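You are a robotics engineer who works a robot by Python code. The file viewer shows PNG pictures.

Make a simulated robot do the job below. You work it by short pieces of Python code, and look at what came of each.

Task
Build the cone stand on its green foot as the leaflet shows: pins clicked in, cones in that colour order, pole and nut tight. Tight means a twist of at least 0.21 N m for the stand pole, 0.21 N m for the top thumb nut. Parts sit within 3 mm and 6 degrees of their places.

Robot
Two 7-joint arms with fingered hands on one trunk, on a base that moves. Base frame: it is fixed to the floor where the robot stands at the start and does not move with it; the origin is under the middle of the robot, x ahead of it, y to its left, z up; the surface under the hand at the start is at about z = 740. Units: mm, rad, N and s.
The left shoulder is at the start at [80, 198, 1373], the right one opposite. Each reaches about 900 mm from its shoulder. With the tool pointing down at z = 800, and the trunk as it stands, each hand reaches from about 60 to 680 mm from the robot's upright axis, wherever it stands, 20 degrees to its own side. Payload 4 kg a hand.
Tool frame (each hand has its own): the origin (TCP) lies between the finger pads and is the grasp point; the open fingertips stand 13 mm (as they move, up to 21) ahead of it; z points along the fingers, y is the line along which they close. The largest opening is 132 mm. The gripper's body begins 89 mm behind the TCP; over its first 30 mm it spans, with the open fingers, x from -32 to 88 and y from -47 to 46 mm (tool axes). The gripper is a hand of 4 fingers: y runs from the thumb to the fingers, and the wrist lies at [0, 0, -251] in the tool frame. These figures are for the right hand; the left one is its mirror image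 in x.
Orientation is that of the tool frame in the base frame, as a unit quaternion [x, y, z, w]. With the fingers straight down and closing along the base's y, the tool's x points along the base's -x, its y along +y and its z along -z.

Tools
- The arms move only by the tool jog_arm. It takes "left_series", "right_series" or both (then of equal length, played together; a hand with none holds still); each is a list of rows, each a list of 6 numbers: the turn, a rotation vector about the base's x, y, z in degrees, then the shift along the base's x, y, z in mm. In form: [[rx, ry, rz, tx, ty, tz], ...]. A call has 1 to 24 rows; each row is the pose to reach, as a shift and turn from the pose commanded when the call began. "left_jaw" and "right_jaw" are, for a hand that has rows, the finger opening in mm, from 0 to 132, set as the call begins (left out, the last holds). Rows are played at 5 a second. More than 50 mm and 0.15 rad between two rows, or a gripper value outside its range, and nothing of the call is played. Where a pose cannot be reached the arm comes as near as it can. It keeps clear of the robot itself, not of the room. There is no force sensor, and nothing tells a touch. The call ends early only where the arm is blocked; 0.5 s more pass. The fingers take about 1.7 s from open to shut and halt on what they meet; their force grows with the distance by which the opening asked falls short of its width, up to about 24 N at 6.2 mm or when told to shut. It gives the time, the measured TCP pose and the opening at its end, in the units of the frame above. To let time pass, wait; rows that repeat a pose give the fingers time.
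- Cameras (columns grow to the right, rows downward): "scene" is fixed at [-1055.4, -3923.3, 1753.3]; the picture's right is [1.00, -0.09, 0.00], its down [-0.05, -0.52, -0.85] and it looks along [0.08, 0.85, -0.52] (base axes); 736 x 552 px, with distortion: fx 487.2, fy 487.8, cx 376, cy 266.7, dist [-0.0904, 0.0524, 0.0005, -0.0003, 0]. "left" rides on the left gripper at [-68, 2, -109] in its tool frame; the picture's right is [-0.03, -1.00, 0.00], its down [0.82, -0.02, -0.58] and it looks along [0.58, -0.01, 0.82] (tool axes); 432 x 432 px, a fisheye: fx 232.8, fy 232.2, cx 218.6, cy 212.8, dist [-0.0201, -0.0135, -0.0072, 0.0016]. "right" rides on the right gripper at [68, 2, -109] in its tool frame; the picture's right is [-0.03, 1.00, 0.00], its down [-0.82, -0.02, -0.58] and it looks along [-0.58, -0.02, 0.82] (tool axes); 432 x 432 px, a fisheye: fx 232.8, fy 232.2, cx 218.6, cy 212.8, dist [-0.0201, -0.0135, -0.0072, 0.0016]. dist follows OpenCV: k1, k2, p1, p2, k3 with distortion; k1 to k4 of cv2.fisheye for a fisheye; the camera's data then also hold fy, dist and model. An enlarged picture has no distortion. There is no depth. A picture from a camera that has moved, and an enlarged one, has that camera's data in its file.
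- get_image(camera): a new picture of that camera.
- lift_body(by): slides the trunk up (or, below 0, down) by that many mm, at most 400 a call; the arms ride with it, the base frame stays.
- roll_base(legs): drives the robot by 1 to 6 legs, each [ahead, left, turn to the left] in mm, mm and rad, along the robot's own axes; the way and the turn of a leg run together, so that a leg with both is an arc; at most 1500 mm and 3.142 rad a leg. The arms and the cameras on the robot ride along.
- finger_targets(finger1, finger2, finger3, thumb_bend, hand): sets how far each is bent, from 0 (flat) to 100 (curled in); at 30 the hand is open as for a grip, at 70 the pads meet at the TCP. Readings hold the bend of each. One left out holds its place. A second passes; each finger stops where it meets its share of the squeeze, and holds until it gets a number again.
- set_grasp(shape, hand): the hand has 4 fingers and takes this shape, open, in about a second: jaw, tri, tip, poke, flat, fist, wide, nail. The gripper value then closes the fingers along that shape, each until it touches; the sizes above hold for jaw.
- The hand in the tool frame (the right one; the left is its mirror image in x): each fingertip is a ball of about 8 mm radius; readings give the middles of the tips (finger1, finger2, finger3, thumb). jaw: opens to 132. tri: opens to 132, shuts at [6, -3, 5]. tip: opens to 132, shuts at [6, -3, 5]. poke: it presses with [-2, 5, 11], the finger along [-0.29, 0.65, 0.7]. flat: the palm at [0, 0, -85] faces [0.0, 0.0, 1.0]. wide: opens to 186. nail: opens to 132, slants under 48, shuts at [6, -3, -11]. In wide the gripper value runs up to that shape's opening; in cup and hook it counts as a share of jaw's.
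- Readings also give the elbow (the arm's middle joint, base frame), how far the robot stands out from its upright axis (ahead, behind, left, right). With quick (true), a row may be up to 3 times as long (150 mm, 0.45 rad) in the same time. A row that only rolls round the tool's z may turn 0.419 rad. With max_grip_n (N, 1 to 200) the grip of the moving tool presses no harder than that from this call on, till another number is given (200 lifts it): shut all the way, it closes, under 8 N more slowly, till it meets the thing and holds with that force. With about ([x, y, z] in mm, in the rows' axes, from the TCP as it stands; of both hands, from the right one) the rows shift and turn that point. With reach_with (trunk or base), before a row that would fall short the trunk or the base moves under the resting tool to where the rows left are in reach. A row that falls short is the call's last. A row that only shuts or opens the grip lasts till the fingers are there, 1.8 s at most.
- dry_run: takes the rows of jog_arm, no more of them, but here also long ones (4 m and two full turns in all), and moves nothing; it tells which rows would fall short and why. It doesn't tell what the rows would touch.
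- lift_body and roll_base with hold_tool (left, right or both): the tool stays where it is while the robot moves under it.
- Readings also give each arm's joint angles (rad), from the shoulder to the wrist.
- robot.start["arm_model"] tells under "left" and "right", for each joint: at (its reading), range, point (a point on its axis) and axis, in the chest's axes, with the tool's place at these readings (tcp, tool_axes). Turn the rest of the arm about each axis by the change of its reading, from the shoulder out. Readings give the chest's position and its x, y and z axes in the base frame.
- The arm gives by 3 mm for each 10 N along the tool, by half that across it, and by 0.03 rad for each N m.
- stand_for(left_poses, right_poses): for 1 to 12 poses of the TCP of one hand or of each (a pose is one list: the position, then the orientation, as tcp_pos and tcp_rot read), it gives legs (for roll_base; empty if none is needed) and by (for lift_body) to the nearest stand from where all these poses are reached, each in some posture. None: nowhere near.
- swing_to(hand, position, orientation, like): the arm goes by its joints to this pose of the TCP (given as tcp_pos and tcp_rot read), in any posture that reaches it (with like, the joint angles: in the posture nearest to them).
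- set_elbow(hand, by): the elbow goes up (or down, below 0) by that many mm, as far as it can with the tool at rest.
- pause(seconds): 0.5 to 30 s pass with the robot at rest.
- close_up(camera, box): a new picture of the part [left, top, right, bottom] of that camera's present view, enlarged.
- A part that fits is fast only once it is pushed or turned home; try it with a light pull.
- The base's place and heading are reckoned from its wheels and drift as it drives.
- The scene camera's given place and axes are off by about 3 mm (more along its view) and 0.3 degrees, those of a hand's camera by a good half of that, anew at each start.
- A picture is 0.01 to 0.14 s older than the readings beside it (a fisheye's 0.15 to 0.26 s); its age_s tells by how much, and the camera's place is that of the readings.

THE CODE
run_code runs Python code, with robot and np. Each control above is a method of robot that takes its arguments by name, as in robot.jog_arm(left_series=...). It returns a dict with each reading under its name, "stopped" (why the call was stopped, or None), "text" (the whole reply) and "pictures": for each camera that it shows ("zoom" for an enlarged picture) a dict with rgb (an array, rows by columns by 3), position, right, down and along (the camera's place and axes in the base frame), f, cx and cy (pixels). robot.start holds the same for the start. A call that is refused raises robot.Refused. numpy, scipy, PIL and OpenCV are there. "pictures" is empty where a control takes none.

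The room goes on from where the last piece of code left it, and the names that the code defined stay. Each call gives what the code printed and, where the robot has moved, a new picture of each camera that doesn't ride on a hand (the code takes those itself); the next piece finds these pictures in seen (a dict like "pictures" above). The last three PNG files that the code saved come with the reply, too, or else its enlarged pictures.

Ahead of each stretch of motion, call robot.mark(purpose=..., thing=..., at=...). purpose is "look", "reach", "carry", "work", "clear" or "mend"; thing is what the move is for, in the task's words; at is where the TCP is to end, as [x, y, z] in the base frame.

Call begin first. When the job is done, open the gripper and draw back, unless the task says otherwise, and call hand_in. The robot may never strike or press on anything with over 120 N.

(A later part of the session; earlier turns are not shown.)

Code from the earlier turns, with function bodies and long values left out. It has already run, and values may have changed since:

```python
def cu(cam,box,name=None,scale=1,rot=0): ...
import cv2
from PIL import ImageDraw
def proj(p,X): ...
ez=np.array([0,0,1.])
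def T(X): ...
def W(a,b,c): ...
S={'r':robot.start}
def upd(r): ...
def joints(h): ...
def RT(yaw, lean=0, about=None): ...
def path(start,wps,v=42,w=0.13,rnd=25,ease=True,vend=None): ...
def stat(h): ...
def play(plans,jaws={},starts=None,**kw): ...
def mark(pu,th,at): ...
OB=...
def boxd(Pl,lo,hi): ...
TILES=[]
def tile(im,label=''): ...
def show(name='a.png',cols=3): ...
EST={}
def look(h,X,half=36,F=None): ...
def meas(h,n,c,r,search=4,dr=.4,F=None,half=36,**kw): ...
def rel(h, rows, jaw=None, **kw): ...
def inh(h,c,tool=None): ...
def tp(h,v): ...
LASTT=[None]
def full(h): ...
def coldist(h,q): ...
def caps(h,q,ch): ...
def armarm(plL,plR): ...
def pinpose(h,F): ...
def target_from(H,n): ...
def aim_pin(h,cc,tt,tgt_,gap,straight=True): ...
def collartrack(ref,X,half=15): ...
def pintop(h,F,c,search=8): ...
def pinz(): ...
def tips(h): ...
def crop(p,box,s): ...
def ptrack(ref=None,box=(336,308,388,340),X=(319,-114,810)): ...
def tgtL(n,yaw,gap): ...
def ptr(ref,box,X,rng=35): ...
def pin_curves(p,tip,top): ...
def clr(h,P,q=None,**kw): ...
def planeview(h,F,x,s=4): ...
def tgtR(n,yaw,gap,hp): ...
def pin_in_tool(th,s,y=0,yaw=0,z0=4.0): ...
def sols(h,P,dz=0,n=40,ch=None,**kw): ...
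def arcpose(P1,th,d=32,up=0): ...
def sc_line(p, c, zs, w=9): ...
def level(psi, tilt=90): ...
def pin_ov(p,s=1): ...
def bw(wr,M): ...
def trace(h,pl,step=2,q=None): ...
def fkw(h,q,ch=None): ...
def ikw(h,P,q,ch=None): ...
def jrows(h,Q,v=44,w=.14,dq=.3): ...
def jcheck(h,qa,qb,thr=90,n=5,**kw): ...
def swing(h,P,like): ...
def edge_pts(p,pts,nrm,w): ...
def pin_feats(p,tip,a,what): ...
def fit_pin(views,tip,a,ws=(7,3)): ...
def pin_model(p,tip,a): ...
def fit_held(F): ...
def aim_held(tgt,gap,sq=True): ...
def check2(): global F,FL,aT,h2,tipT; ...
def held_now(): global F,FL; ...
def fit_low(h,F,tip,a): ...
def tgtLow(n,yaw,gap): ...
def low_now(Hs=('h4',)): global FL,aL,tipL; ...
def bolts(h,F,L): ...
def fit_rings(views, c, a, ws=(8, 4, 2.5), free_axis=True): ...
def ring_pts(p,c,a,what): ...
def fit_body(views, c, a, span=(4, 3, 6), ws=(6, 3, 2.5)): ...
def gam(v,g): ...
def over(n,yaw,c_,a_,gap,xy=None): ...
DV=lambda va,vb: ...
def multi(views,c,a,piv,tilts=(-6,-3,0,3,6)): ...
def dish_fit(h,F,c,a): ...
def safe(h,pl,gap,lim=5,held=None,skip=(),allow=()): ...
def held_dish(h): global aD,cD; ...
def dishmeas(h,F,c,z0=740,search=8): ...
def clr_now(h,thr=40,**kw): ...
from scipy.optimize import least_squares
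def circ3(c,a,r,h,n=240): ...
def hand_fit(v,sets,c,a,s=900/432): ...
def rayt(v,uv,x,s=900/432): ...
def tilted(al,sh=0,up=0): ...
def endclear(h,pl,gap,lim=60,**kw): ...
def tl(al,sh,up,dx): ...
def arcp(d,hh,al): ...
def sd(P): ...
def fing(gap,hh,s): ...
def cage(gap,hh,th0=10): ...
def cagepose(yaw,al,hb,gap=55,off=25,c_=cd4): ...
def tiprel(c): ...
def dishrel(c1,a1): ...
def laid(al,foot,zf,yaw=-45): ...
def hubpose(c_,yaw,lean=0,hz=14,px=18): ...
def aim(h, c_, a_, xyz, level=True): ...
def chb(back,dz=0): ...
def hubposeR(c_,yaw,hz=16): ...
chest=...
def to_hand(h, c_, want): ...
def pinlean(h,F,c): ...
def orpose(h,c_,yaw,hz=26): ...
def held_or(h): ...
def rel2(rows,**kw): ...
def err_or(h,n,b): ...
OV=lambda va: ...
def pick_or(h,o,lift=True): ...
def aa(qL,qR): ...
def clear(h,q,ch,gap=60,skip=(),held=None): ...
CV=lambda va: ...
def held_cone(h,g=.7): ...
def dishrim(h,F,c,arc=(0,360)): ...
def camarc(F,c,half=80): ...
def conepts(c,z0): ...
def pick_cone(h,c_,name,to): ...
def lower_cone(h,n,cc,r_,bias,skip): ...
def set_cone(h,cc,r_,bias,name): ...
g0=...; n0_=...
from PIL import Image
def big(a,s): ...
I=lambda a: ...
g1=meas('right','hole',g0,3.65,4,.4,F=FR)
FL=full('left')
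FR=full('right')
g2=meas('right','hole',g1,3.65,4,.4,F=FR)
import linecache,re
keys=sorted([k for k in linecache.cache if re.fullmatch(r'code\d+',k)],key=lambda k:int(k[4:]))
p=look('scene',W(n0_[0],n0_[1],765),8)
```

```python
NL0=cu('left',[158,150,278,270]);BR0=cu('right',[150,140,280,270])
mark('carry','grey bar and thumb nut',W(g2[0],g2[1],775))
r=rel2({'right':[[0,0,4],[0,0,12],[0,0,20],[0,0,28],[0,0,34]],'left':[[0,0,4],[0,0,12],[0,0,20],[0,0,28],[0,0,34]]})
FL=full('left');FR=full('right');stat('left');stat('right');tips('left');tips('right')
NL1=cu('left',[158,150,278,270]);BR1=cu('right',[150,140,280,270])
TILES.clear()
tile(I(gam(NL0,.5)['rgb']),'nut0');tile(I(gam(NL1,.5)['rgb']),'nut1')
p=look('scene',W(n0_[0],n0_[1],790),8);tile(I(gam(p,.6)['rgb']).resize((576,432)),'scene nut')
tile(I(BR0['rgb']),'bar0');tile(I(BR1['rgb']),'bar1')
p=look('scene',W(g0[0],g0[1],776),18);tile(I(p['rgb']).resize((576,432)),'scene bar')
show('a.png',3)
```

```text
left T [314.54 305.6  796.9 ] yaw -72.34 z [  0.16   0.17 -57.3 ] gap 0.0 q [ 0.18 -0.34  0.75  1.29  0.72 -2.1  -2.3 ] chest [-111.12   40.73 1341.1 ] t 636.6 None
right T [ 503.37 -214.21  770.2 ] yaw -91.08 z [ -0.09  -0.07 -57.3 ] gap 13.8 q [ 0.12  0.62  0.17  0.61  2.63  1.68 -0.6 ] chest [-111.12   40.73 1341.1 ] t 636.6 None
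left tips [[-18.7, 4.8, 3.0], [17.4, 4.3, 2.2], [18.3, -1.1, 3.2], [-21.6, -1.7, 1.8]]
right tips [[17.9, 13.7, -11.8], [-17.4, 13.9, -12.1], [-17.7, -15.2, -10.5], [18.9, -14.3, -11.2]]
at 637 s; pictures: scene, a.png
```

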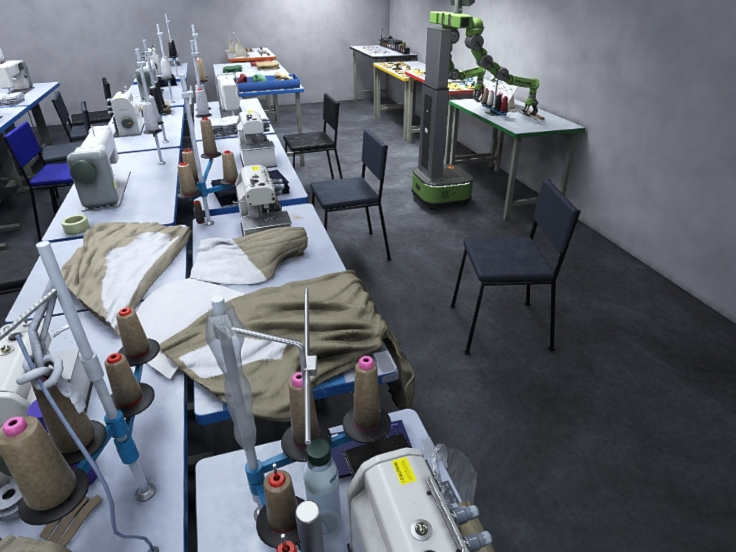

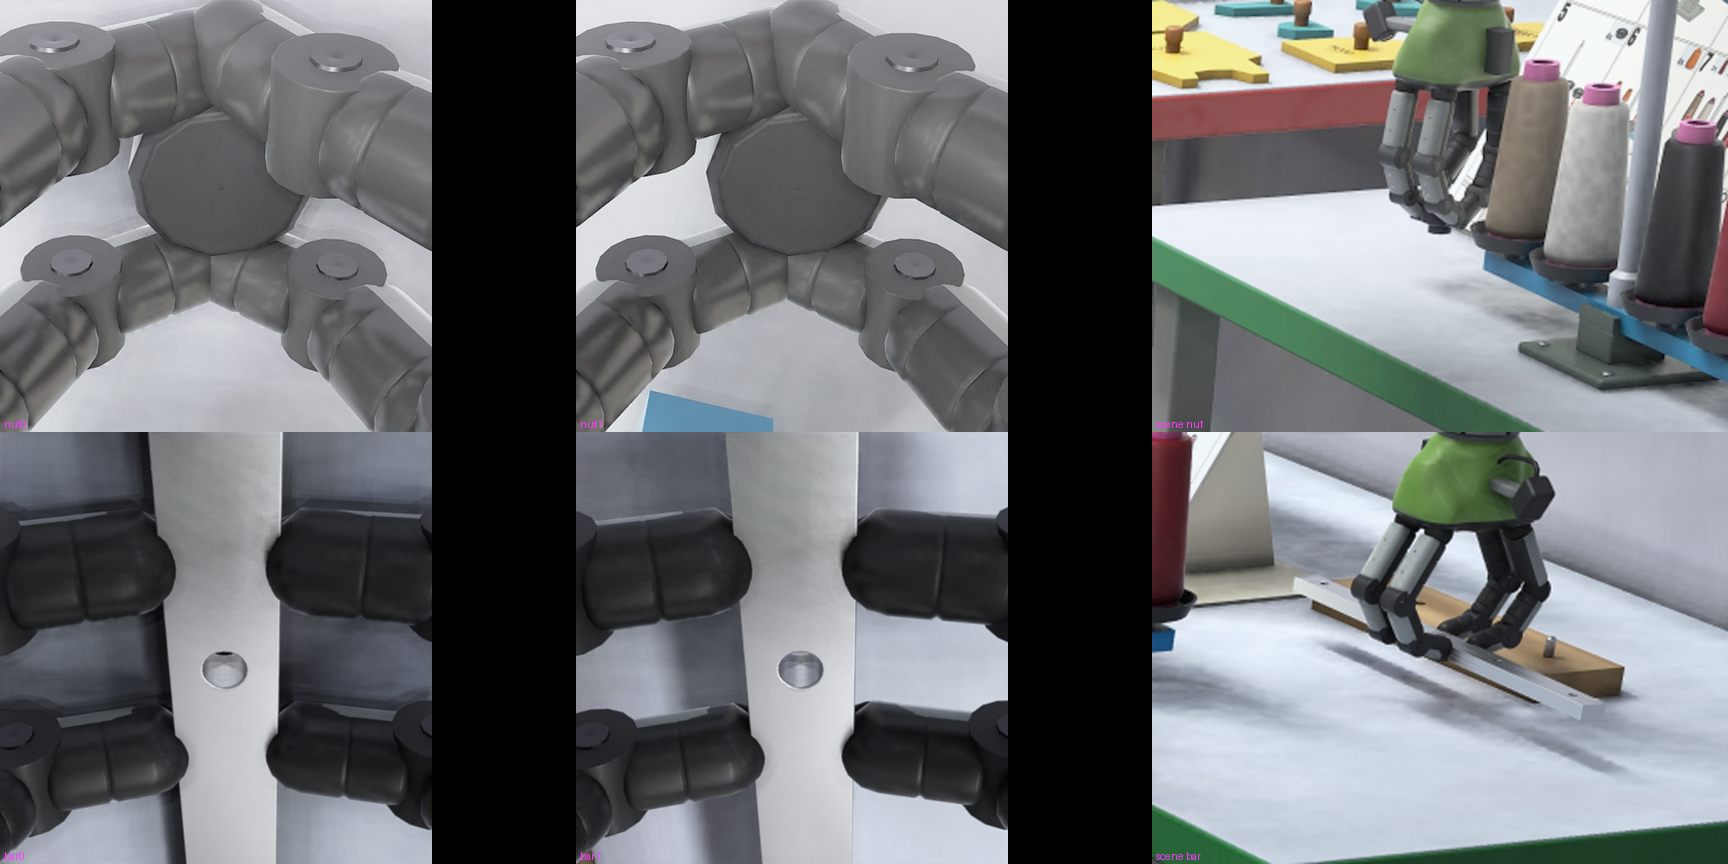

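```python
TILES.clear()
zt=T(EST['right'][0])[2]+12.4;pc_=T(EST['right'][0])
BH={}
for s_,r_ in ((-63,2.9),(0,3.65),(63,2.9),(153,2.9)):
    try:
        c=meas('right','b%d'%s_,np.array([pc_[0]+.5+s_*.02,pc_[1]+s_,zt]),r_,5,.5,F=FR,half=26);BH[s_]=c;print(inh('right',c))
    except Exception as e: print(s_,e)
show('a.png',4)
for dz in (75,85):
    ch=chb(0,dz)
    for h,P,yw in (('right',(333,42,1052),-90),('right',(320,42,1016),-90),('right',(320,-120,1016),-90),('left',(330,200,1090),-90),('left',(380,200,1080),-110),('left',(320,42,1062),170),('left',(320,42,1040),170)):
        q=joints(h).copy()
        if h=='left': q[6]=np.radians(yw)-.4
        print(dz,h,P,yw,ikw(h,(W(*P),RT(yw)),q,ch))
```

```text
b-63 501.64 -280.82 z783.0 r2.95
[ 65.5   -0.13 -12.23]
b0 503.05 -214.59 z783.0 r3.78
[ -0.74  -0.47 -12.4 ]
b63 504.35 -148.14 z783.0 r3.13
[-67.21  -0.68 -12.58]
b153 500.89 -65.64 z783.0 r3.16
[-149.64    4.13  -12.79]
75 right (333, 42, 1052) -90 [-0.99 -0.77  0.9   1.87  2.04  2.65 -0.11]
75 right (320, 42, 1016) -90 [-1.04 -0.73  0.74  1.89  2.19  2.45  0.1 ]
75 right (320, -120, 1016) -90 [-0.29 -1.09  0.65  2.19  2.38  2.17 -0.47]
75 left (330, 200, 1090) -90 [-0.32 -1.15  0.89  2.24  1.08 -2.61 -1.76]
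75 left (380, 200, 1080) -110 [-0.23 -1.13  1.13  1.94  1.01 -2.53 -2.26]
75 left (320, 42, 1062) 170 [-0.9  -1.15  1.39  1.54  0.8  -2.16  3.  ]
75 left (320, 42, 1040) 170 [-0.94 -1.15  1.39  1.48  0.75 -2.09  3.  ]
85 right (333, 42, 1052) -90 [-0.99 -0.75  0.85  1.87  2.08  2.59 -0.06]
85 right (320, 42, 1016) -90 [-1.04 -0.72  0.71  1.88  2.23  2.4   0.13]
85 right (320, -120, 1016) -90 [-0.29 -1.08  0.63  2.17  2.41  2.13 -0.44]
85 left (330, 200, 1090) -90 [-0.32 -1.15  0.87  2.22  1.01 -2.53 -1.82]
85 left (380, 200, 1080) -110 [-0.23 -1.11  1.09  1.94  0.97 -2.49 -2.29]
85 left (320, 42, 1062) 170 [-0.92 -1.15  1.39  1.51  0.78 -2.13  3.  ]
85 left (320, 42, 1040) 170 [-0.95 -1.15  1.4   1.45  0.73 -2.06  3.  ]
at 637 s; pictures: a.png
```

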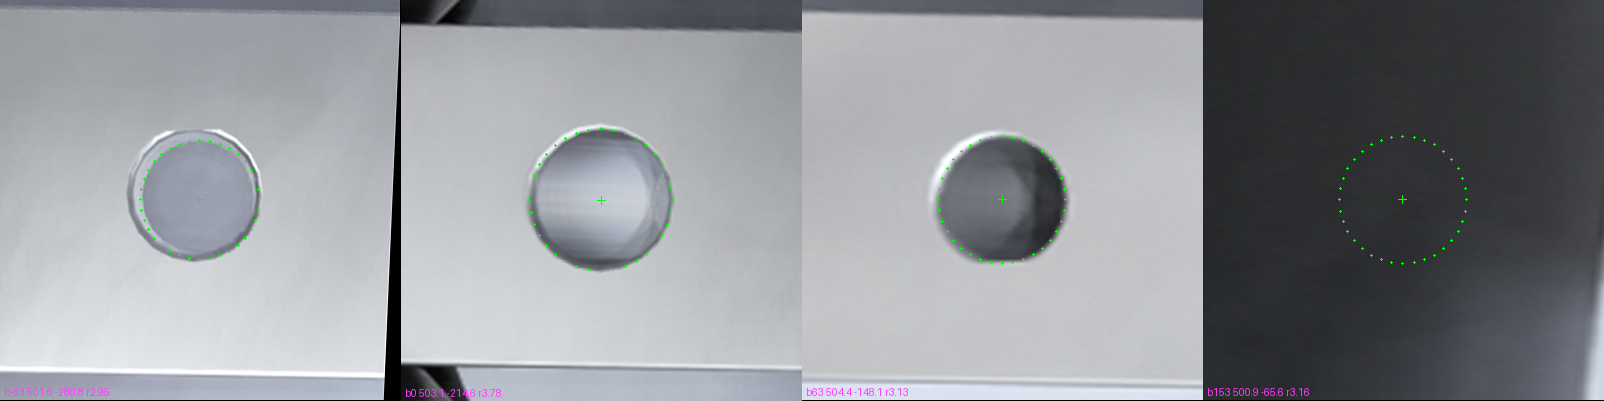

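```python
PA=np.array([320.5,42.0])
im=I(big(FL['rgb'],2));d=ImageDraw.Draw(im)
ch=chb(0,0);ch=(chest()[0]+ez*85,chest()[1])
cands=[((255,205,1065),-70),((255,205,1090),-70),((250,170,1080),-40),((270,200,1090),-20),((250,170,1060),0),((240,150,1050),30),((300,200,1100),0),((250,190,1050),-40),((230,160,1040),-10)]
for k,(P,yw) in enumerate(cands):
    M=RT(yw);Pp=W(*P)
    def pj(X): return proj(FL,FL['tool'][0]+FL['tool'][1]@(M.T@(W(*X)-Pp)))*2
    a=pj((PA[0],PA[1],1038.5));b=pj((PA[0],PA[1],1000));c=pj((PA[0]+13,PA[1]+66,1056))
    d.line([tuple(a),tuple(b)],fill=(255,0,0),width=2);d.text(tuple(a+4),str(k),fill=(255,255,0));d.ellipse([c[0]-3,c[1]-3,c[0]+3,c[1]+3],fill=(0,255,0));d.text(tuple(c+4),str(k),fill=(0,255,0))
    q=joints('left').copy();q=np.array([-0.32,-1.15,0.87,2.22,1.01,-2.53,np.radians(yw)-.3]);q=ikw('left',(Pp,M),q,ch);print(k,P,yw,q,round(coldist('left',q)))
im.save('a.png')
```

```text
0 (255, 205, 1065) -70 [-0.12 -0.85  1.51  1.4   1.3  -2.86 -1.38] 88
1 (255, 205, 1090) -70 [-0.12 -0.93  1.66  1.34  1.3  -2.86 -1.38] 88
2 (250, 170, 1080) -40 [-0.24 -0.9   1.62  1.34  1.3  -2.86 -0.74] 104
3 (270, 200, 1090) -20 [-0.13 -0.85  1.66  1.26  1.3  -2.86 -0.5 ] 89
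4 (250, 170, 1060) 0 [-0.24 -0.84  1.49  1.4   1.27 -2.83 -0.07] 103
5 (240, 150, 1050) 30 [-0.32 -0.83  1.43  1.45  1.23 -2.79  0.5 ] 112
6 (300, 200, 1100) 0 [-0.12 -0.7   1.66  1.12  1.3  -2.86 -0.16] 90
7 (250, 190, 1050) -40 [-0.18 -0.82  1.41  1.46  1.26 -2.82 -0.84] 95
8 (230, 160, 1040) -10 [-0.29 -0.85  1.36  1.53  1.21 -2.77 -0.24] 110
at 637 s; pictures: a.png
```

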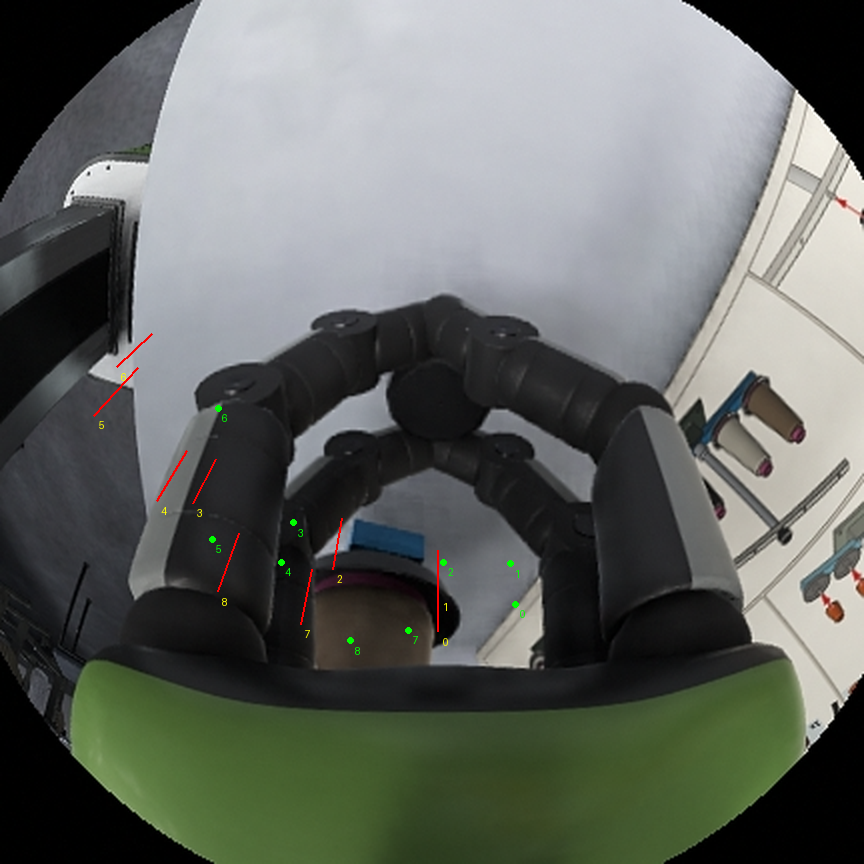

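```python
mark('carry','grey bar',W(PA[0]+16,PA[1]-4,1051))
r=upd(robot.lift_body(by=85));print(r['text'].split('time:')[0]);LASTT[0]=S['r']['time']
FL=full('left');FR=full('right');stat('left');stat('right')
Rb=RT(-89.8)
plR=path(EST['right'],[(W(455,-175,985),None),(W(385,-70,1062),Rb),(W(PA[0]+16,PA[1]-4,1051),Rb)],v=36,rnd=25)
plL=path(EST['left'],[(W(295,285,1010),None),(W(265,200,1075),RT(-60))],v=28,rnd=25)
# the held bar against the pole, the cones, the leaflet and the left hand
barpts=np.array([[x,y,z] for x in np.linspace(-182,182,53) for y in (-9,9) for z in (-12.5,-2)])
def barclear(pl,plL=None):
    o={}
    for i,(a,M) in enumerate(pl):
        Pb=a+barpts@M.T
        for n,Q in OB.items():
            d_=np.linalg.norm(Pb[:,None]-Q[None,::max(1,len(Q)//1500)],axis=2).min()
            if n not in o or d_<o[n][0]:o[n]=(round(d_),i)
        if plL:
            b,N=plL[min(i,len(plL)-1)];Pl=(Pb-b)@N;d_=min(boxd(Pl,(-30,-20,-15),(30,20,22)).min(),boxd(Pl,(-35,-60,-138),(35,60,-15)).min())
            if 'L' not in o or d_<o['L'][0]:o['L']=(round(d_),i)
    print({n:v for n,v in o.items() if v[0]<60})
barclear(plR,plL)
okR=safe('right',plR,14,lim=4);okL=safe('left',plL,0);armarm(plL,plR);print(okR,okL)
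```

```text
left T [314.37 304.41 881.4 ] yaw -72.34 z [  0.16   0.17 -57.3 ] gap 0.0 q [ 0.18 -0.34  0.75  1.29  0.72 -2.1  -2.3 ] chest [-110.8    39.02 1425.6 ] t 638.2 None
right T [ 503.78 -214.2   856.6 ] yaw -91.08 z [ -0.09  -0.07 -57.3 ] gap 13.8 q [ 0.12  0.62  0.17  0.61  2.63  1.68 -0.6 ] chest [-110.8    39.02 1425.6 ] t 638.2 None
{'pole': (14, 12), 'L': (26, 11)}
right 13 rows; col 136 q [-0.48 -0.17  1.12  1.1   1.86  2.84 -0.79] {'pole': (-2, 'fing', 11)}
every row is in reach
left 11 rows; col 72 q [-0.13 -0.89  1.66  1.26  1.18 -2.74 -1.31] {}
every row is in reach
arm-arm (55, 12)
False False
at 638 s; pictures: scene
```

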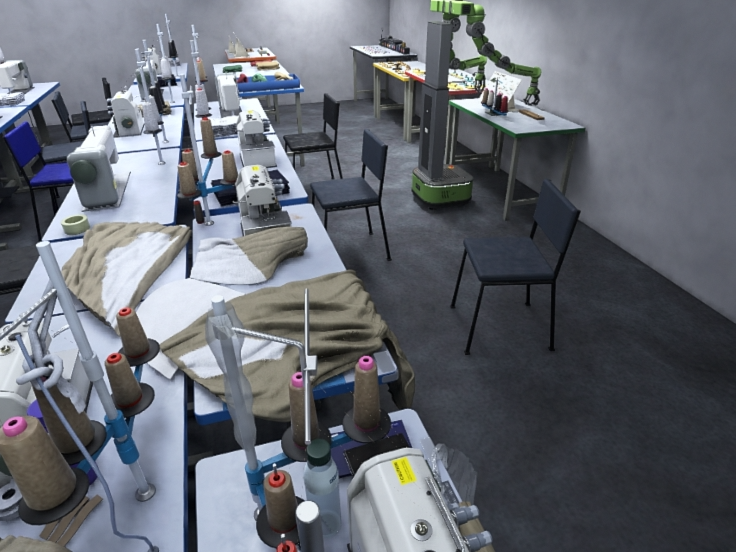

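```python
Pp=np.array([T(x) for x in OB['pole']]);print(Pp.min(0),Pp.max(0))
q=joints('left');ch=chest();print(round(coldist('left',q)),end=' | ')
for a_,b_ in plL:
    q=ikw('left',(a_,b_),q);print(round(coldist('left',q)),end=' ')
print();print([T(a).round(0).tolist() for a,b in plR])
```

```text
[309.3   31.96 784.  ] [ 328.3    50.04 1039.  ]
103 | 101 95 89 83 78 74 72 75 81 86 89 
[[497.0, -210.0, 872.0], [485.0, -200.0, 904.0], [473.0, -190.0, 936.0], [461.0, -179.0, 967.0], [446.0, -161.0, 993.0], [430.0, -137.0, 1012.0], [413.0, -112.0, 1031.0], [396.0, -86.0, 1048.0], [380.0, -58.0, 1058.0], [366.0, -27.0, 1057.0], [351.0, 6.0, 1054.0], [341.0, 28.0, 1052.0], [336.0, 38.0, 1051.0]]
at 638 s; pictures: none, as the robot has not moved
```

```python
plL=path(EST['left'],[(W(325,255,995),None),(W(268,198,1075),RT(-60))],v=26,rnd=25)
barclear(plR,plL)
okR=safe('right',plR,14,lim=4,allow=('pole',));okL=safe('left',plL,0);armarm(plL,plR);print(okR,okL)
if okR and okL:
    play({'left':plL,'right':plR},{},{'left':EST['left'],'right':EST['right']})
    FL=full('left');FR=full('right');stat('left');stat('right');tips('left');tips('right')
    print(T(EST['right'][0]),T(EST['left'][0]))
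    Image.fromarray(np.hstack([big(FL['rgb'],2),big(FR['rgb'],2)])).save('a.png')
    Sp=look('scene',W(PA[0],PA[1],1060),24);I(Sp['rgb']).save('b.png')
```

```text
{'pole': (14, 12), 'L': (26, 11)}
right 13 rows; col 136 q [-0.48 -0.17  1.12  1.1   1.86  2.84 -0.79] {'pole': (-2, 'fing', 11)}
every row is in reach
left 11 rows; col 83 q [-0.13 -0.88  1.66  1.25  1.18 -2.74 -1.31] {}
every row is in reach
arm-arm (52, 12)
True True
left T [ 264.85  197.03 1074.4 ] yaw -59.98 z [ -0.18   0.14 -57.3 ] gap 0.0 q [-0.15 -0.87  1.64  1.26  1.23 -2.79 -1.25] chest [-112.79   40.6  1424.1 ] t 641.7 None
right T [ 337.96   36.86 1052.  ] yaw -89.78 z [  0.07  -0.09 -57.3 ] gap 13.5 q [-0.48 -0.18  1.15  1.09  1.87  2.84 -0.79] chest [-112.79   40.6  1424.1 ] t 641.7 None
left T [ 264.93  196.91 1074.3 ] yaw -59.98 z [ -0.18   0.14 -57.3 ] gap 0.0 q [-0.15 -0.87  1.64  1.26  1.23 -2.79 -1.25] chest [-112.74   40.39 1424.1 ] t 642.2 None
right T [ 338.01   36.64 1051.9 ] yaw -89.78 z [  0.07  -0.09 -57.3 ] gap 13.5 q [-0.48 -0.18  1.15  1.09  1.87  2.84 -0.79] chest [-112.74   40.39 1424.1 ] t 642.2 None
left tips [[-18.7, 4.8, 3.0], [17.4, 4.3, 2.2], [18.3, -1.1, 3.2], [-21.6, -1.7, 1.8]]
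right tips [[17.9, 13.7, -11.8], [-17.4, 13.9, -12.1], [-17.7, -15.2, -10.5], [18.9, -14.3, -11.2]]
[ 337.02   36.52 1052.37] [ 264.96  198.4  1074.17]
at 642 s; pictures: scene, a.png, b.png
```

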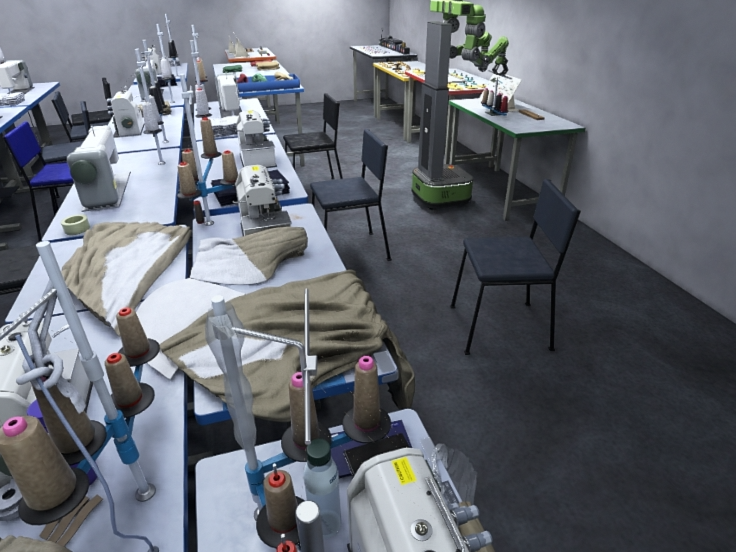

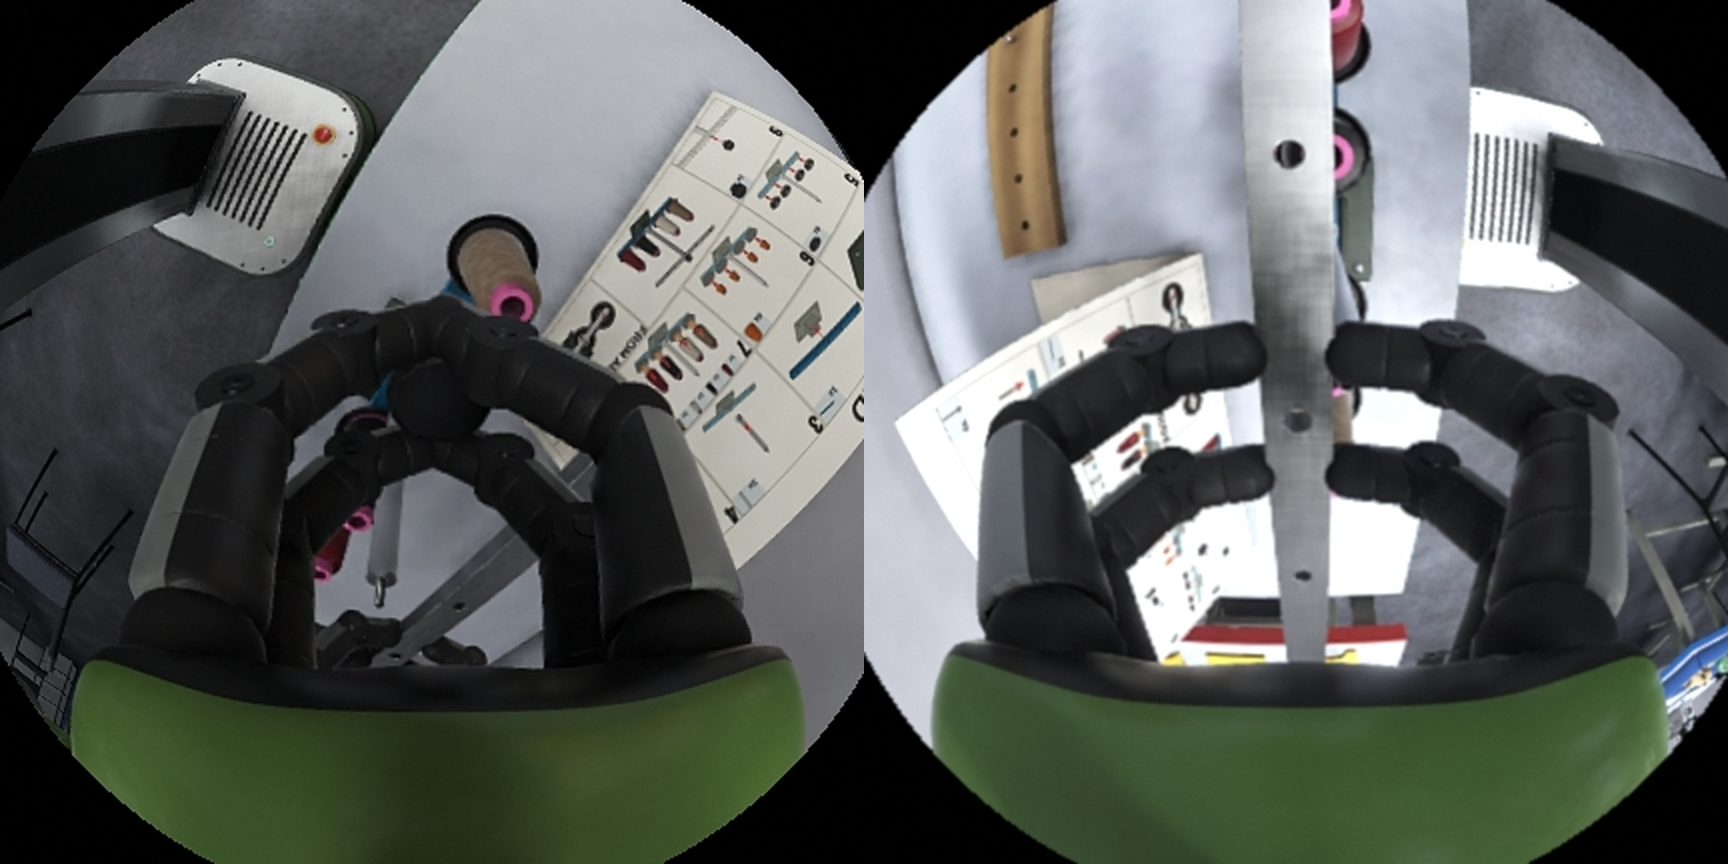

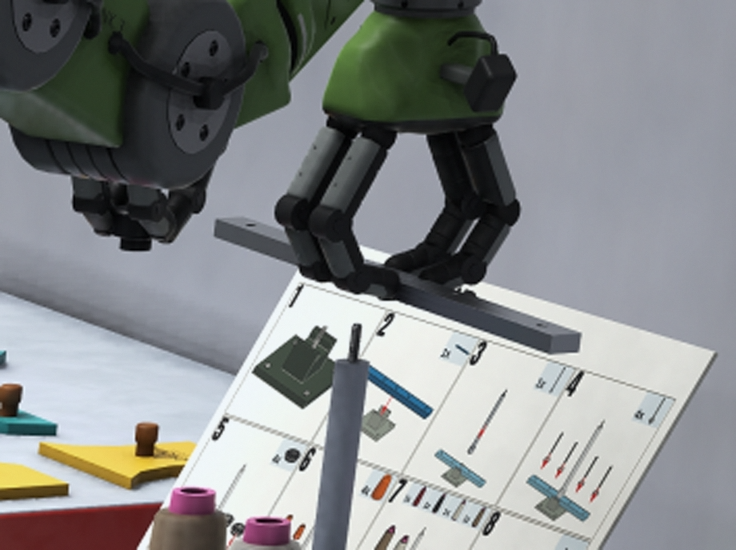

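```python
pL=look('left',W(PA[0]+8,PA[1]+15,1040),40,F=FL)
pR=look('right',W(PA[0],PA[1],1030),40,F=FR)
Sp=look('scene',W(PA[0]+8,PA[1],1045),22)
a=I(big(gam(pL,.6)['rgb'],2));b=I(big(gam(pR,1.0)['rgb'],2))
Image.fromarray(np.hstack([np.array(a),np.array(b)])).save('a.png')
I(big(gam(Sp,.7)['rgb'],2)).save('b.png')
print(proj(pL,W(PA[0],PA[1],1038.5))*2,proj(pL,W(PA[0],PA[1],1019))*2,proj(pL,W(*tp('right',(-.74,-.47,-12.4))))*2,proj(pL,W(*tp('right',(-67,-.68,-12.5))))*2)
print(proj(pR,W(PA[0],PA[1],1038.5))*2,proj(pR,W(PA[0],PA[1],1019))*2)
print(proj(Sp,W(PA[0],PA[1],1038.5))*2,proj(Sp,W(*tp('right',(-.74,-.47,-12.4))))*2)
```

```text
[344.57 413.45] [361.31 278.78] [430.13 681.2 ] [737.79 401.48]
[437.51 517.29] [410.96 370.82]
[728.02 605.6 ] [805.3  502.33]
at 642 s; pictures: a.png, b.png
```

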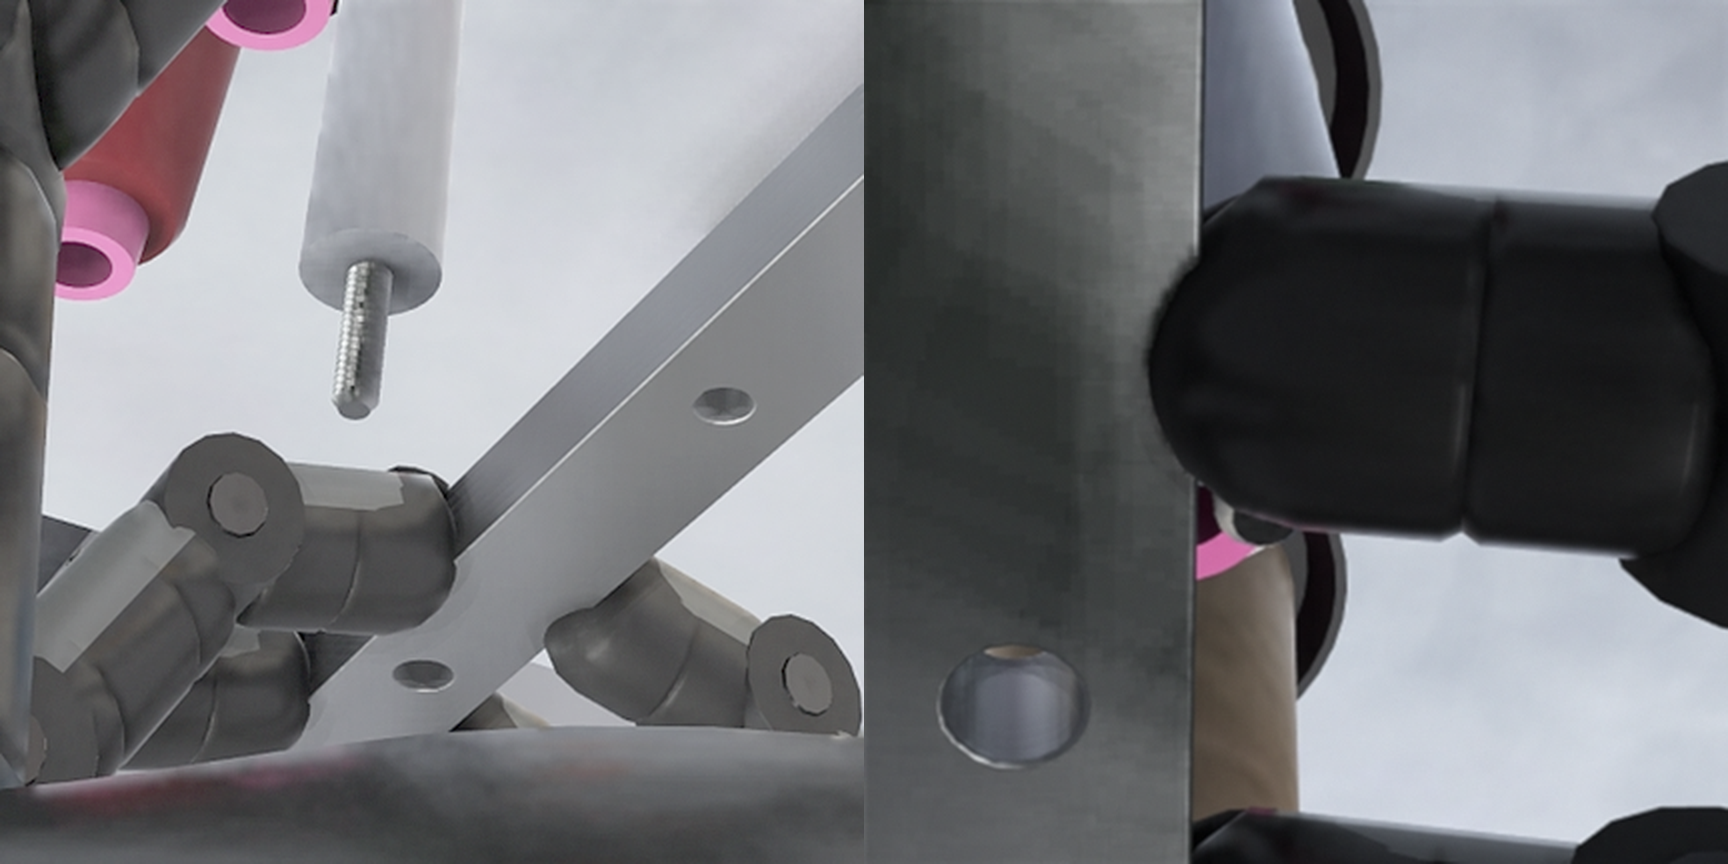

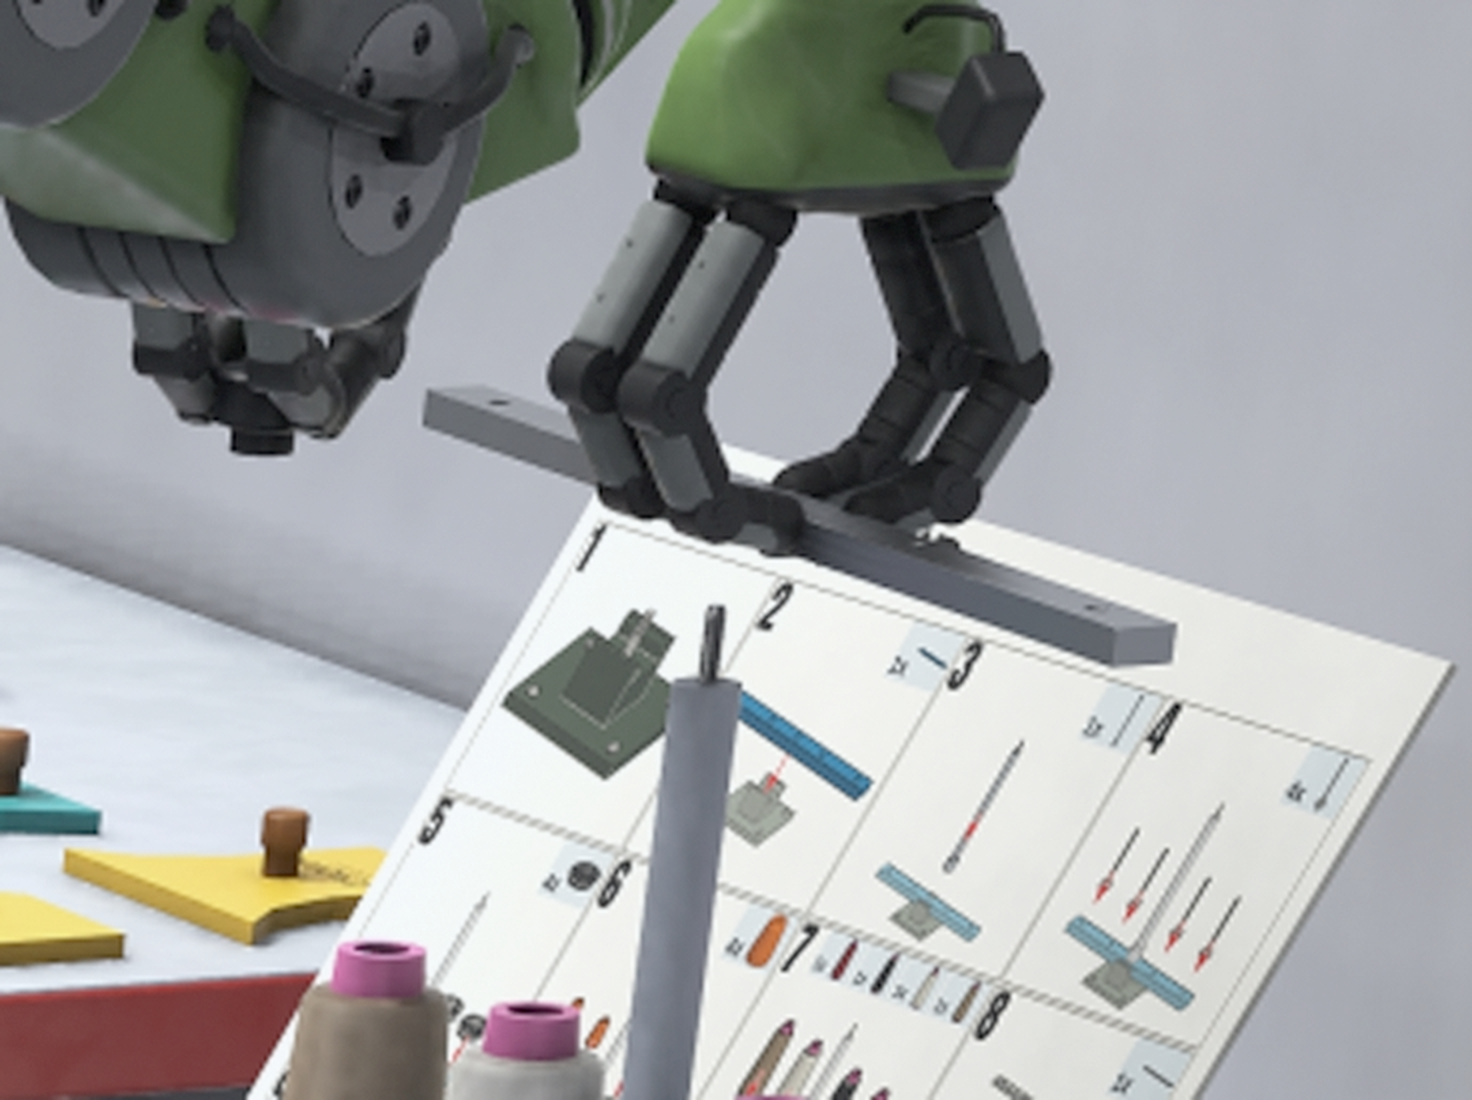

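```python
def reloff(obs,Hc,S0):
    # obs: (picture, stud pixel, hole pixel, sigma mm); each view is tied to the hole, the stud is solved
    def res(v):
        o=[]
        for p,us,uh,sg in obs:
            sc=np.linalg.norm(proj(p,W(*Hc)+np.array(p['right']))-proj(p,W(*Hc)))
            o+=list(((proj(p,W(*v))-proj(p,W(*Hc)))-(np.array(us)-uh))/sc/sg)
        return o
    s_=least_squares(res,S0);print('stud',s_.x,'stud-hole',s_.x-Hc,'res',np.round(np.array(s_.fun).reshape(-1,2)*np.array([o[3] for o in obs])[:,None],2).tolist());return s_.x
Hc=tp('right',(-.74,-.47,-12.4))
eL=tp('right',(-157,-.9,-12.4));eR=tp('right',(155.5,0,-12.4))
uL,uR=np.array([500,402])/2,np.array([1097,607])/2
uh=proj(Sp,W(*Hc))+((uL-proj(Sp,W(*eL)))+(uR-proj(Sp,W(*eR))))/2;print(uL-proj(Sp,W(*eL)),uR-proj(Sp,W(*eR)))
obs=[(pL,np.array([357,409])/2,np.array([423,675])/2,.3),(pR,np.array([402,512])/2,np.array([150,706])/2,.3),(Sp,np.array([716,607])/2,uh,.5)]
St=reloff(obs,Hc,np.array([PA[0],PA[1],1038.5]));print(Hc)
reloff(obs[:2],Hc,St);reloff([obs[0],obs[2]],Hc,St);reloff(obs[1:],Hc,St)
# stud length from the left and scene views
for p,ut,us in ((pL,np.array([357,409])/2,np.array([371,271])/2),(Sp,np.array([716,607])/2,np.array([706,682])/2)):
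    d_=proj(p,W(*(St-[0,0,20])))-proj(p,W(*St));print('stud length',20*(us-ut)@d_/(d_@d_),d_,us-ut)
```

```text
[-6.96 -3.56] [-9.57  2.59]
stud [ 322.66   42.16 1037.88] stud-hole [-14.81   4.88 -26.89] res [[-0.35, -0.2], [-0.21, 0.19], [0.52, -0.13]]
[ 337.48   37.28 1064.77]
stud [ 322.8    42.03 1037.92] stud-hole [-14.68   4.76 -26.85] res [[-0.29, -0.07], [-0.32, 0.12]]
stud [ 322.77   42.57 1038.05] stud-hole [-14.71   5.29 -26.71] res [[-0.1, -0.21], [0.43, -0.4]]
stud [ 322.3    42.11 1037.67] stud-hole [-15.18   4.84 -27.09] res [[0.07, 0.06], [0.2, 0.11]]
stud length 20.05749855774896 [  8.03 -68.68] [  7. -69.]
stud length 19.31037723111116 [-4.88 38.88] [-5.  37.5]
at 642 s; pictures: none, as the robot has not moved
```

```python
D=St-Hc;PA=St[:2].copy();ZS=St[2]
pL0,Sp0,FL0=pL,Sp,FL;H0=Hc.copy()
mark('carry','grey bar',EST['right'][0]+W(D[0],D[1],-13))
rel('right',[[D[0]*.6,D[1]*.6,-4],[D[0],D[1],-10],[D[0],D[1],-13]])
FL=full('left');FR=full('right');print(T(EST['right'][0]),T(EST['left'][0]))
pL=look('left',W(PA[0]+8,PA[1]+15,1040),40,F=FL)
Sp=look('scene',W(320.5+8,42,1045),22)
I(big(gam(pL,.6)['rgb'],2)).save('a.png');I(big(gam(Sp,.7)['rgb'],2)).save('b.png')
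Hc=tp('right',(-.74,-.47,-12.4));print(Hc)
```

```text
right T [ 320.65   42.35 1040.  ] yaw -89.78 z [  0.07  -0.09 -57.3 ] gap 13.5 q [-0.51 -0.24  1.14  1.13  1.95  2.75 -0.68] chest [-111.4    39.98 1427.  ] t 643.1 None
[ 320.5    42.6  1039.66] [ 265.62  198.76 1074.23]
[ 320.96   43.35 1052.06]
at 644 s; pictures: scene, a.png, b.png
```

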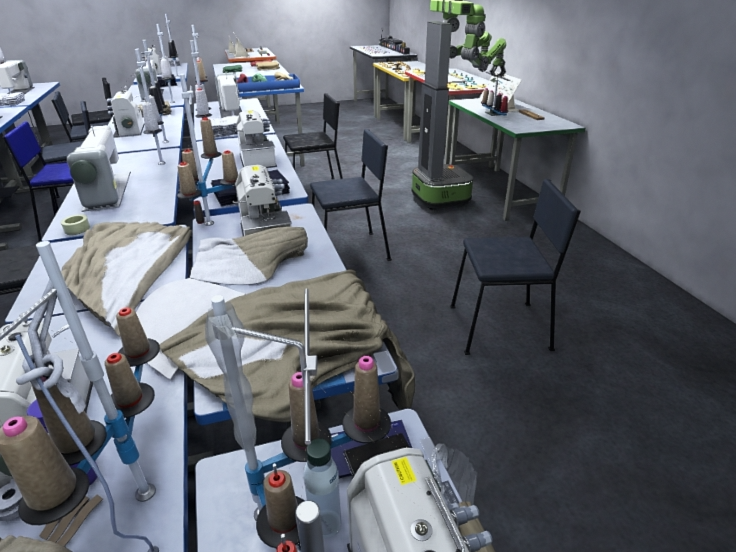

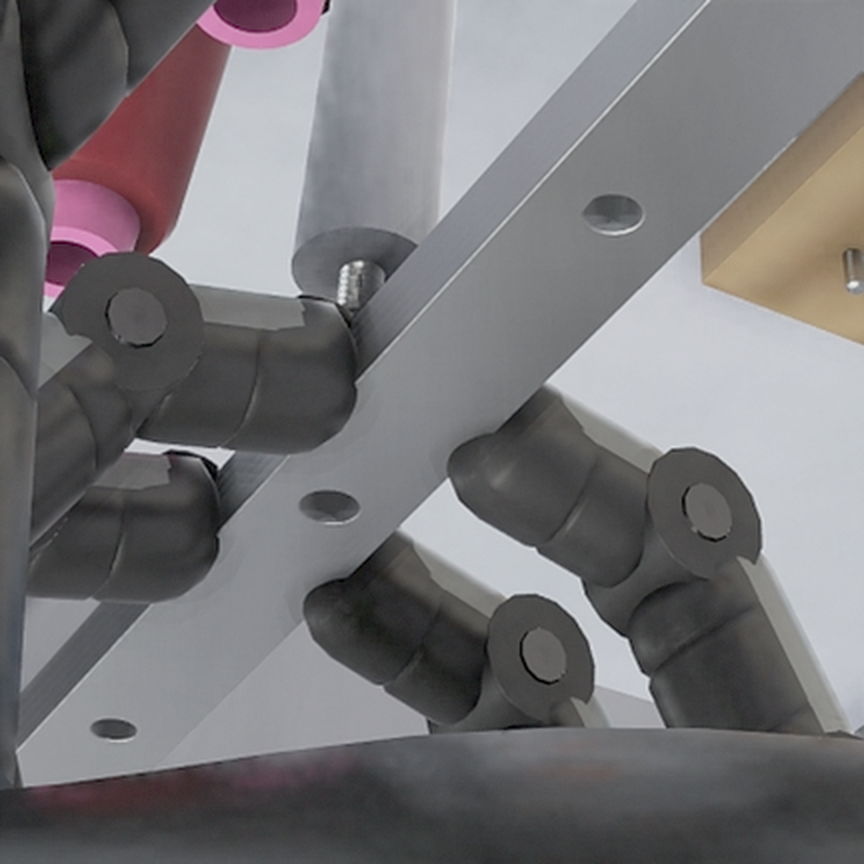

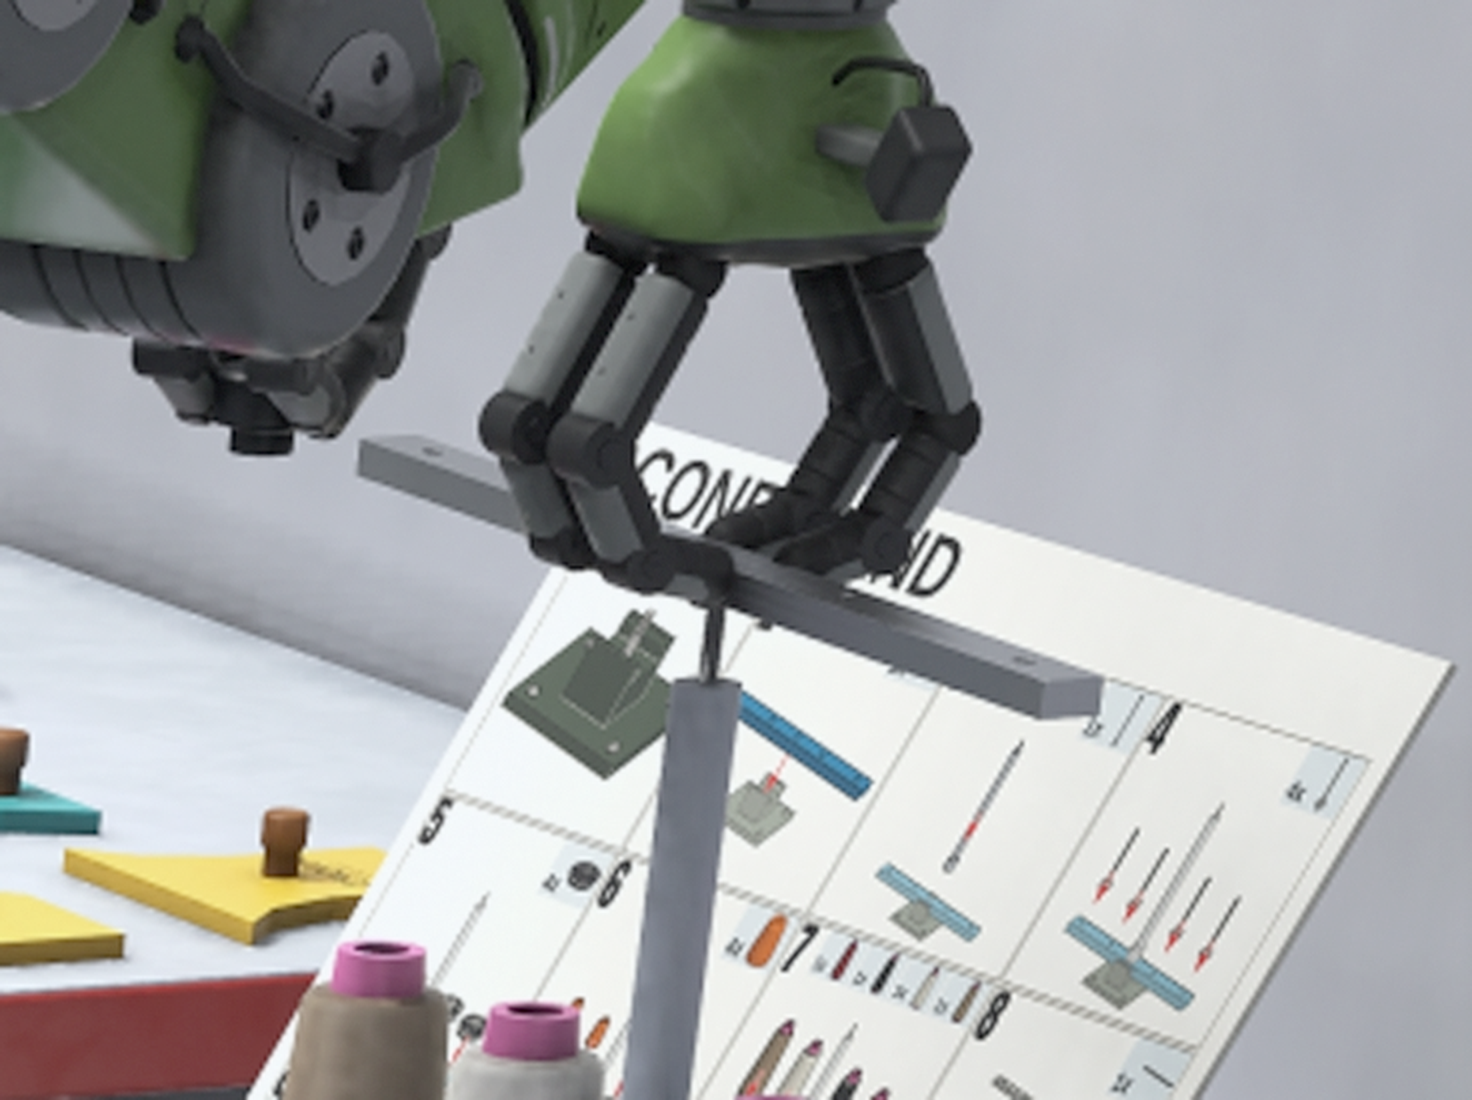

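```python
def tm(A,B,c,hw,guess,s=10):
    g=lambda p:cv2.GaussianBlur(p['rgb'].astype(np.float32).mean(2),(0,0),.6)
    a,b=g(A),g(B);c=np.round(c).astype(int);q=np.round(guess).astype(int);hx,hy=(hw,hw) if np.isscalar(hw) else hw
    t=a[c[1]-hy:c[1]+hy+1,c[0]-hx:c[0]+hx+1];w=b[q[1]-hy-s:q[1]+hy+s+1,q[0]-hx-s:q[0]+hx+s+1]
    m=cv2.matchTemplate(w,t,cv2.TM_CCOEFF_NORMED);j,i=np.unravel_index(np.argmax(m),m.shape)
    f=lambda l,c_,r:.5*(l-r)/(l-2*c_+r)
    d=np.array([i-s+f(*m[j,i-1:i+2]),j-s+f(*m[j-1:j+2,i])])+q-c
    print('  tm',d.round(2),round(float(m.max()),2));return d
dsh=tm(pL0,pL,(168,118),(26,12),(164,117))
dh=tm(pL0,pL,(211.5,337.5),(18,10),(165,253.5))
d1=tm(Sp0,Sp,(232,205),(24,16),(199,229));d2=tm(Sp0,Sp,(565,316),(30,20),(529,342))
obs=[(pL,np.array([357,409])/2+dsh,np.array([423,675])/2+dh,.3),(Sp,np.array([716,607])/2-[.5*1.94,0],uh+(d1+d2)/2,.3)]
St=reloff(obs,Hc,np.array([PA[0],PA[1],1038.]))
print('by readings',np.array([*PA,ZS])-Hc)
```

```text
tm [-3.92 -1.43] 0.96
  tm [-46.63 -84.19] 0.96
  tm [-32.68  24.66] 0.99
  tm [-36.25  26.09] 0.98
stud [ 321.61   43.31 1038.27] stud-hole [  0.66  -0.04 -13.79] res [[-0.22, -0.45], [0.34, -0.31]]
by readings [  1.7   -1.19 -14.18]
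at 644 s; pictures: none, as the robot has not moved
```

```python
def bardisp(pa,pb,Sa,Sb,dL,dS,Ha):
    def res(v):
        a=(proj(pb,W(*(Ha+v)))-proj(pb,W(PA[0],PA[1],ZS-20)))-(proj(pa,W(*Ha))-proj(pa,W(PA[0],PA[1],ZS-20)))
        b=proj(Sb,W(*(Ha+v)))-proj(Sa,W(*Ha))
        return np.r_[(a-dL)/3.9,(b-dS)/1.94]
    s_=least_squares(res,np.zeros(3));print('bar moved',s_.x,'res',s_.fun);return s_.x
mv=bardisp(pL0,pL,Sp0,Sp,dh-dsh,(d1+d2)/2,H0);e=D-mv;print('left to go',e)
e[:2]=(e[:2]+(St-Hc)[:2])/2
pL1,Sp1=pL,Sp;H1=H0+mv
mark('work','grey bar',W(PA[0],PA[1],ZS-20-2.4))
rel('right',[[e[0],e[1],-1.5],[e[0],e[1],-4.2],[e[0],e[1],-7]])
FL=full('left');FR=full('right');print(T(EST['right'][0]));tips('right')
pL=look('left',W(PA[0]+8,PA[1]+15,1040),40,F=FL)
Sp=look('scene',W(320.5+8,42,1045),22)
dsh2=tm(pL1,pL,(160,116),(20,10),(160,116));dh2=tm(pL1,pL,(165,253.5),(18,10),(170,231),12)
d1=tm(Sp1,Sp,(199,229),(24,16),(199,241));d2=tm(Sp1,Sp,(529,342),(30,20),(529,354))
mv2=bardisp(pL1,pL,Sp1,Sp,dh2-dsh2,(d1+d2)/2,H1);print('left to go',D-mv-mv2)
pR=look('right',W(*tp('right',(-.74,-.47,-12.4))),26,F=FR)
Image.fromarray(np.hstack([big(gam(pL,.6)['rgb'],2),big(pR['rgb'],2)])).save('a.png');I(gam(Sp,.7)['rgb']).save('b.png')
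```

```text
bar moved [-15.74   5.71 -12.96] res [-0.05 -0.1   0.09 -0.09]
left to go [  0.93  -0.82 -13.93]
right T [ 321.86   43.61 1032.9 ] yaw -89.78 z [  0.07  -0.09 -57.3 ] gap 13.4 q [-0.51 -0.22  1.09  1.15  1.97  2.72 -0.66] chest [-111.61   39.51 1427.  ] t 644.8 None
[ 322.04   42.58 1032.39]
right tips [[17.4, 14.1, -11.4], [-17.4, 13.9, -12.1], [-17.7, -15.2, -10.5], [18.4, -14.7, -11.8]]
  tm [ 0.8  -8.42] 0.98
  tm [  8.79 -29.  ] 0.98
  tm [-0.26 13.76] 0.99
  tm [ 0.58 16.47] 0.95
bar moved [ 1.41 -0.94 -7.  ] res [-0.38 -0.8   0.68 -0.66]
left to go [-0.49  0.12 -6.93]
at 645 s; pictures: scene, a.png, b.png
```

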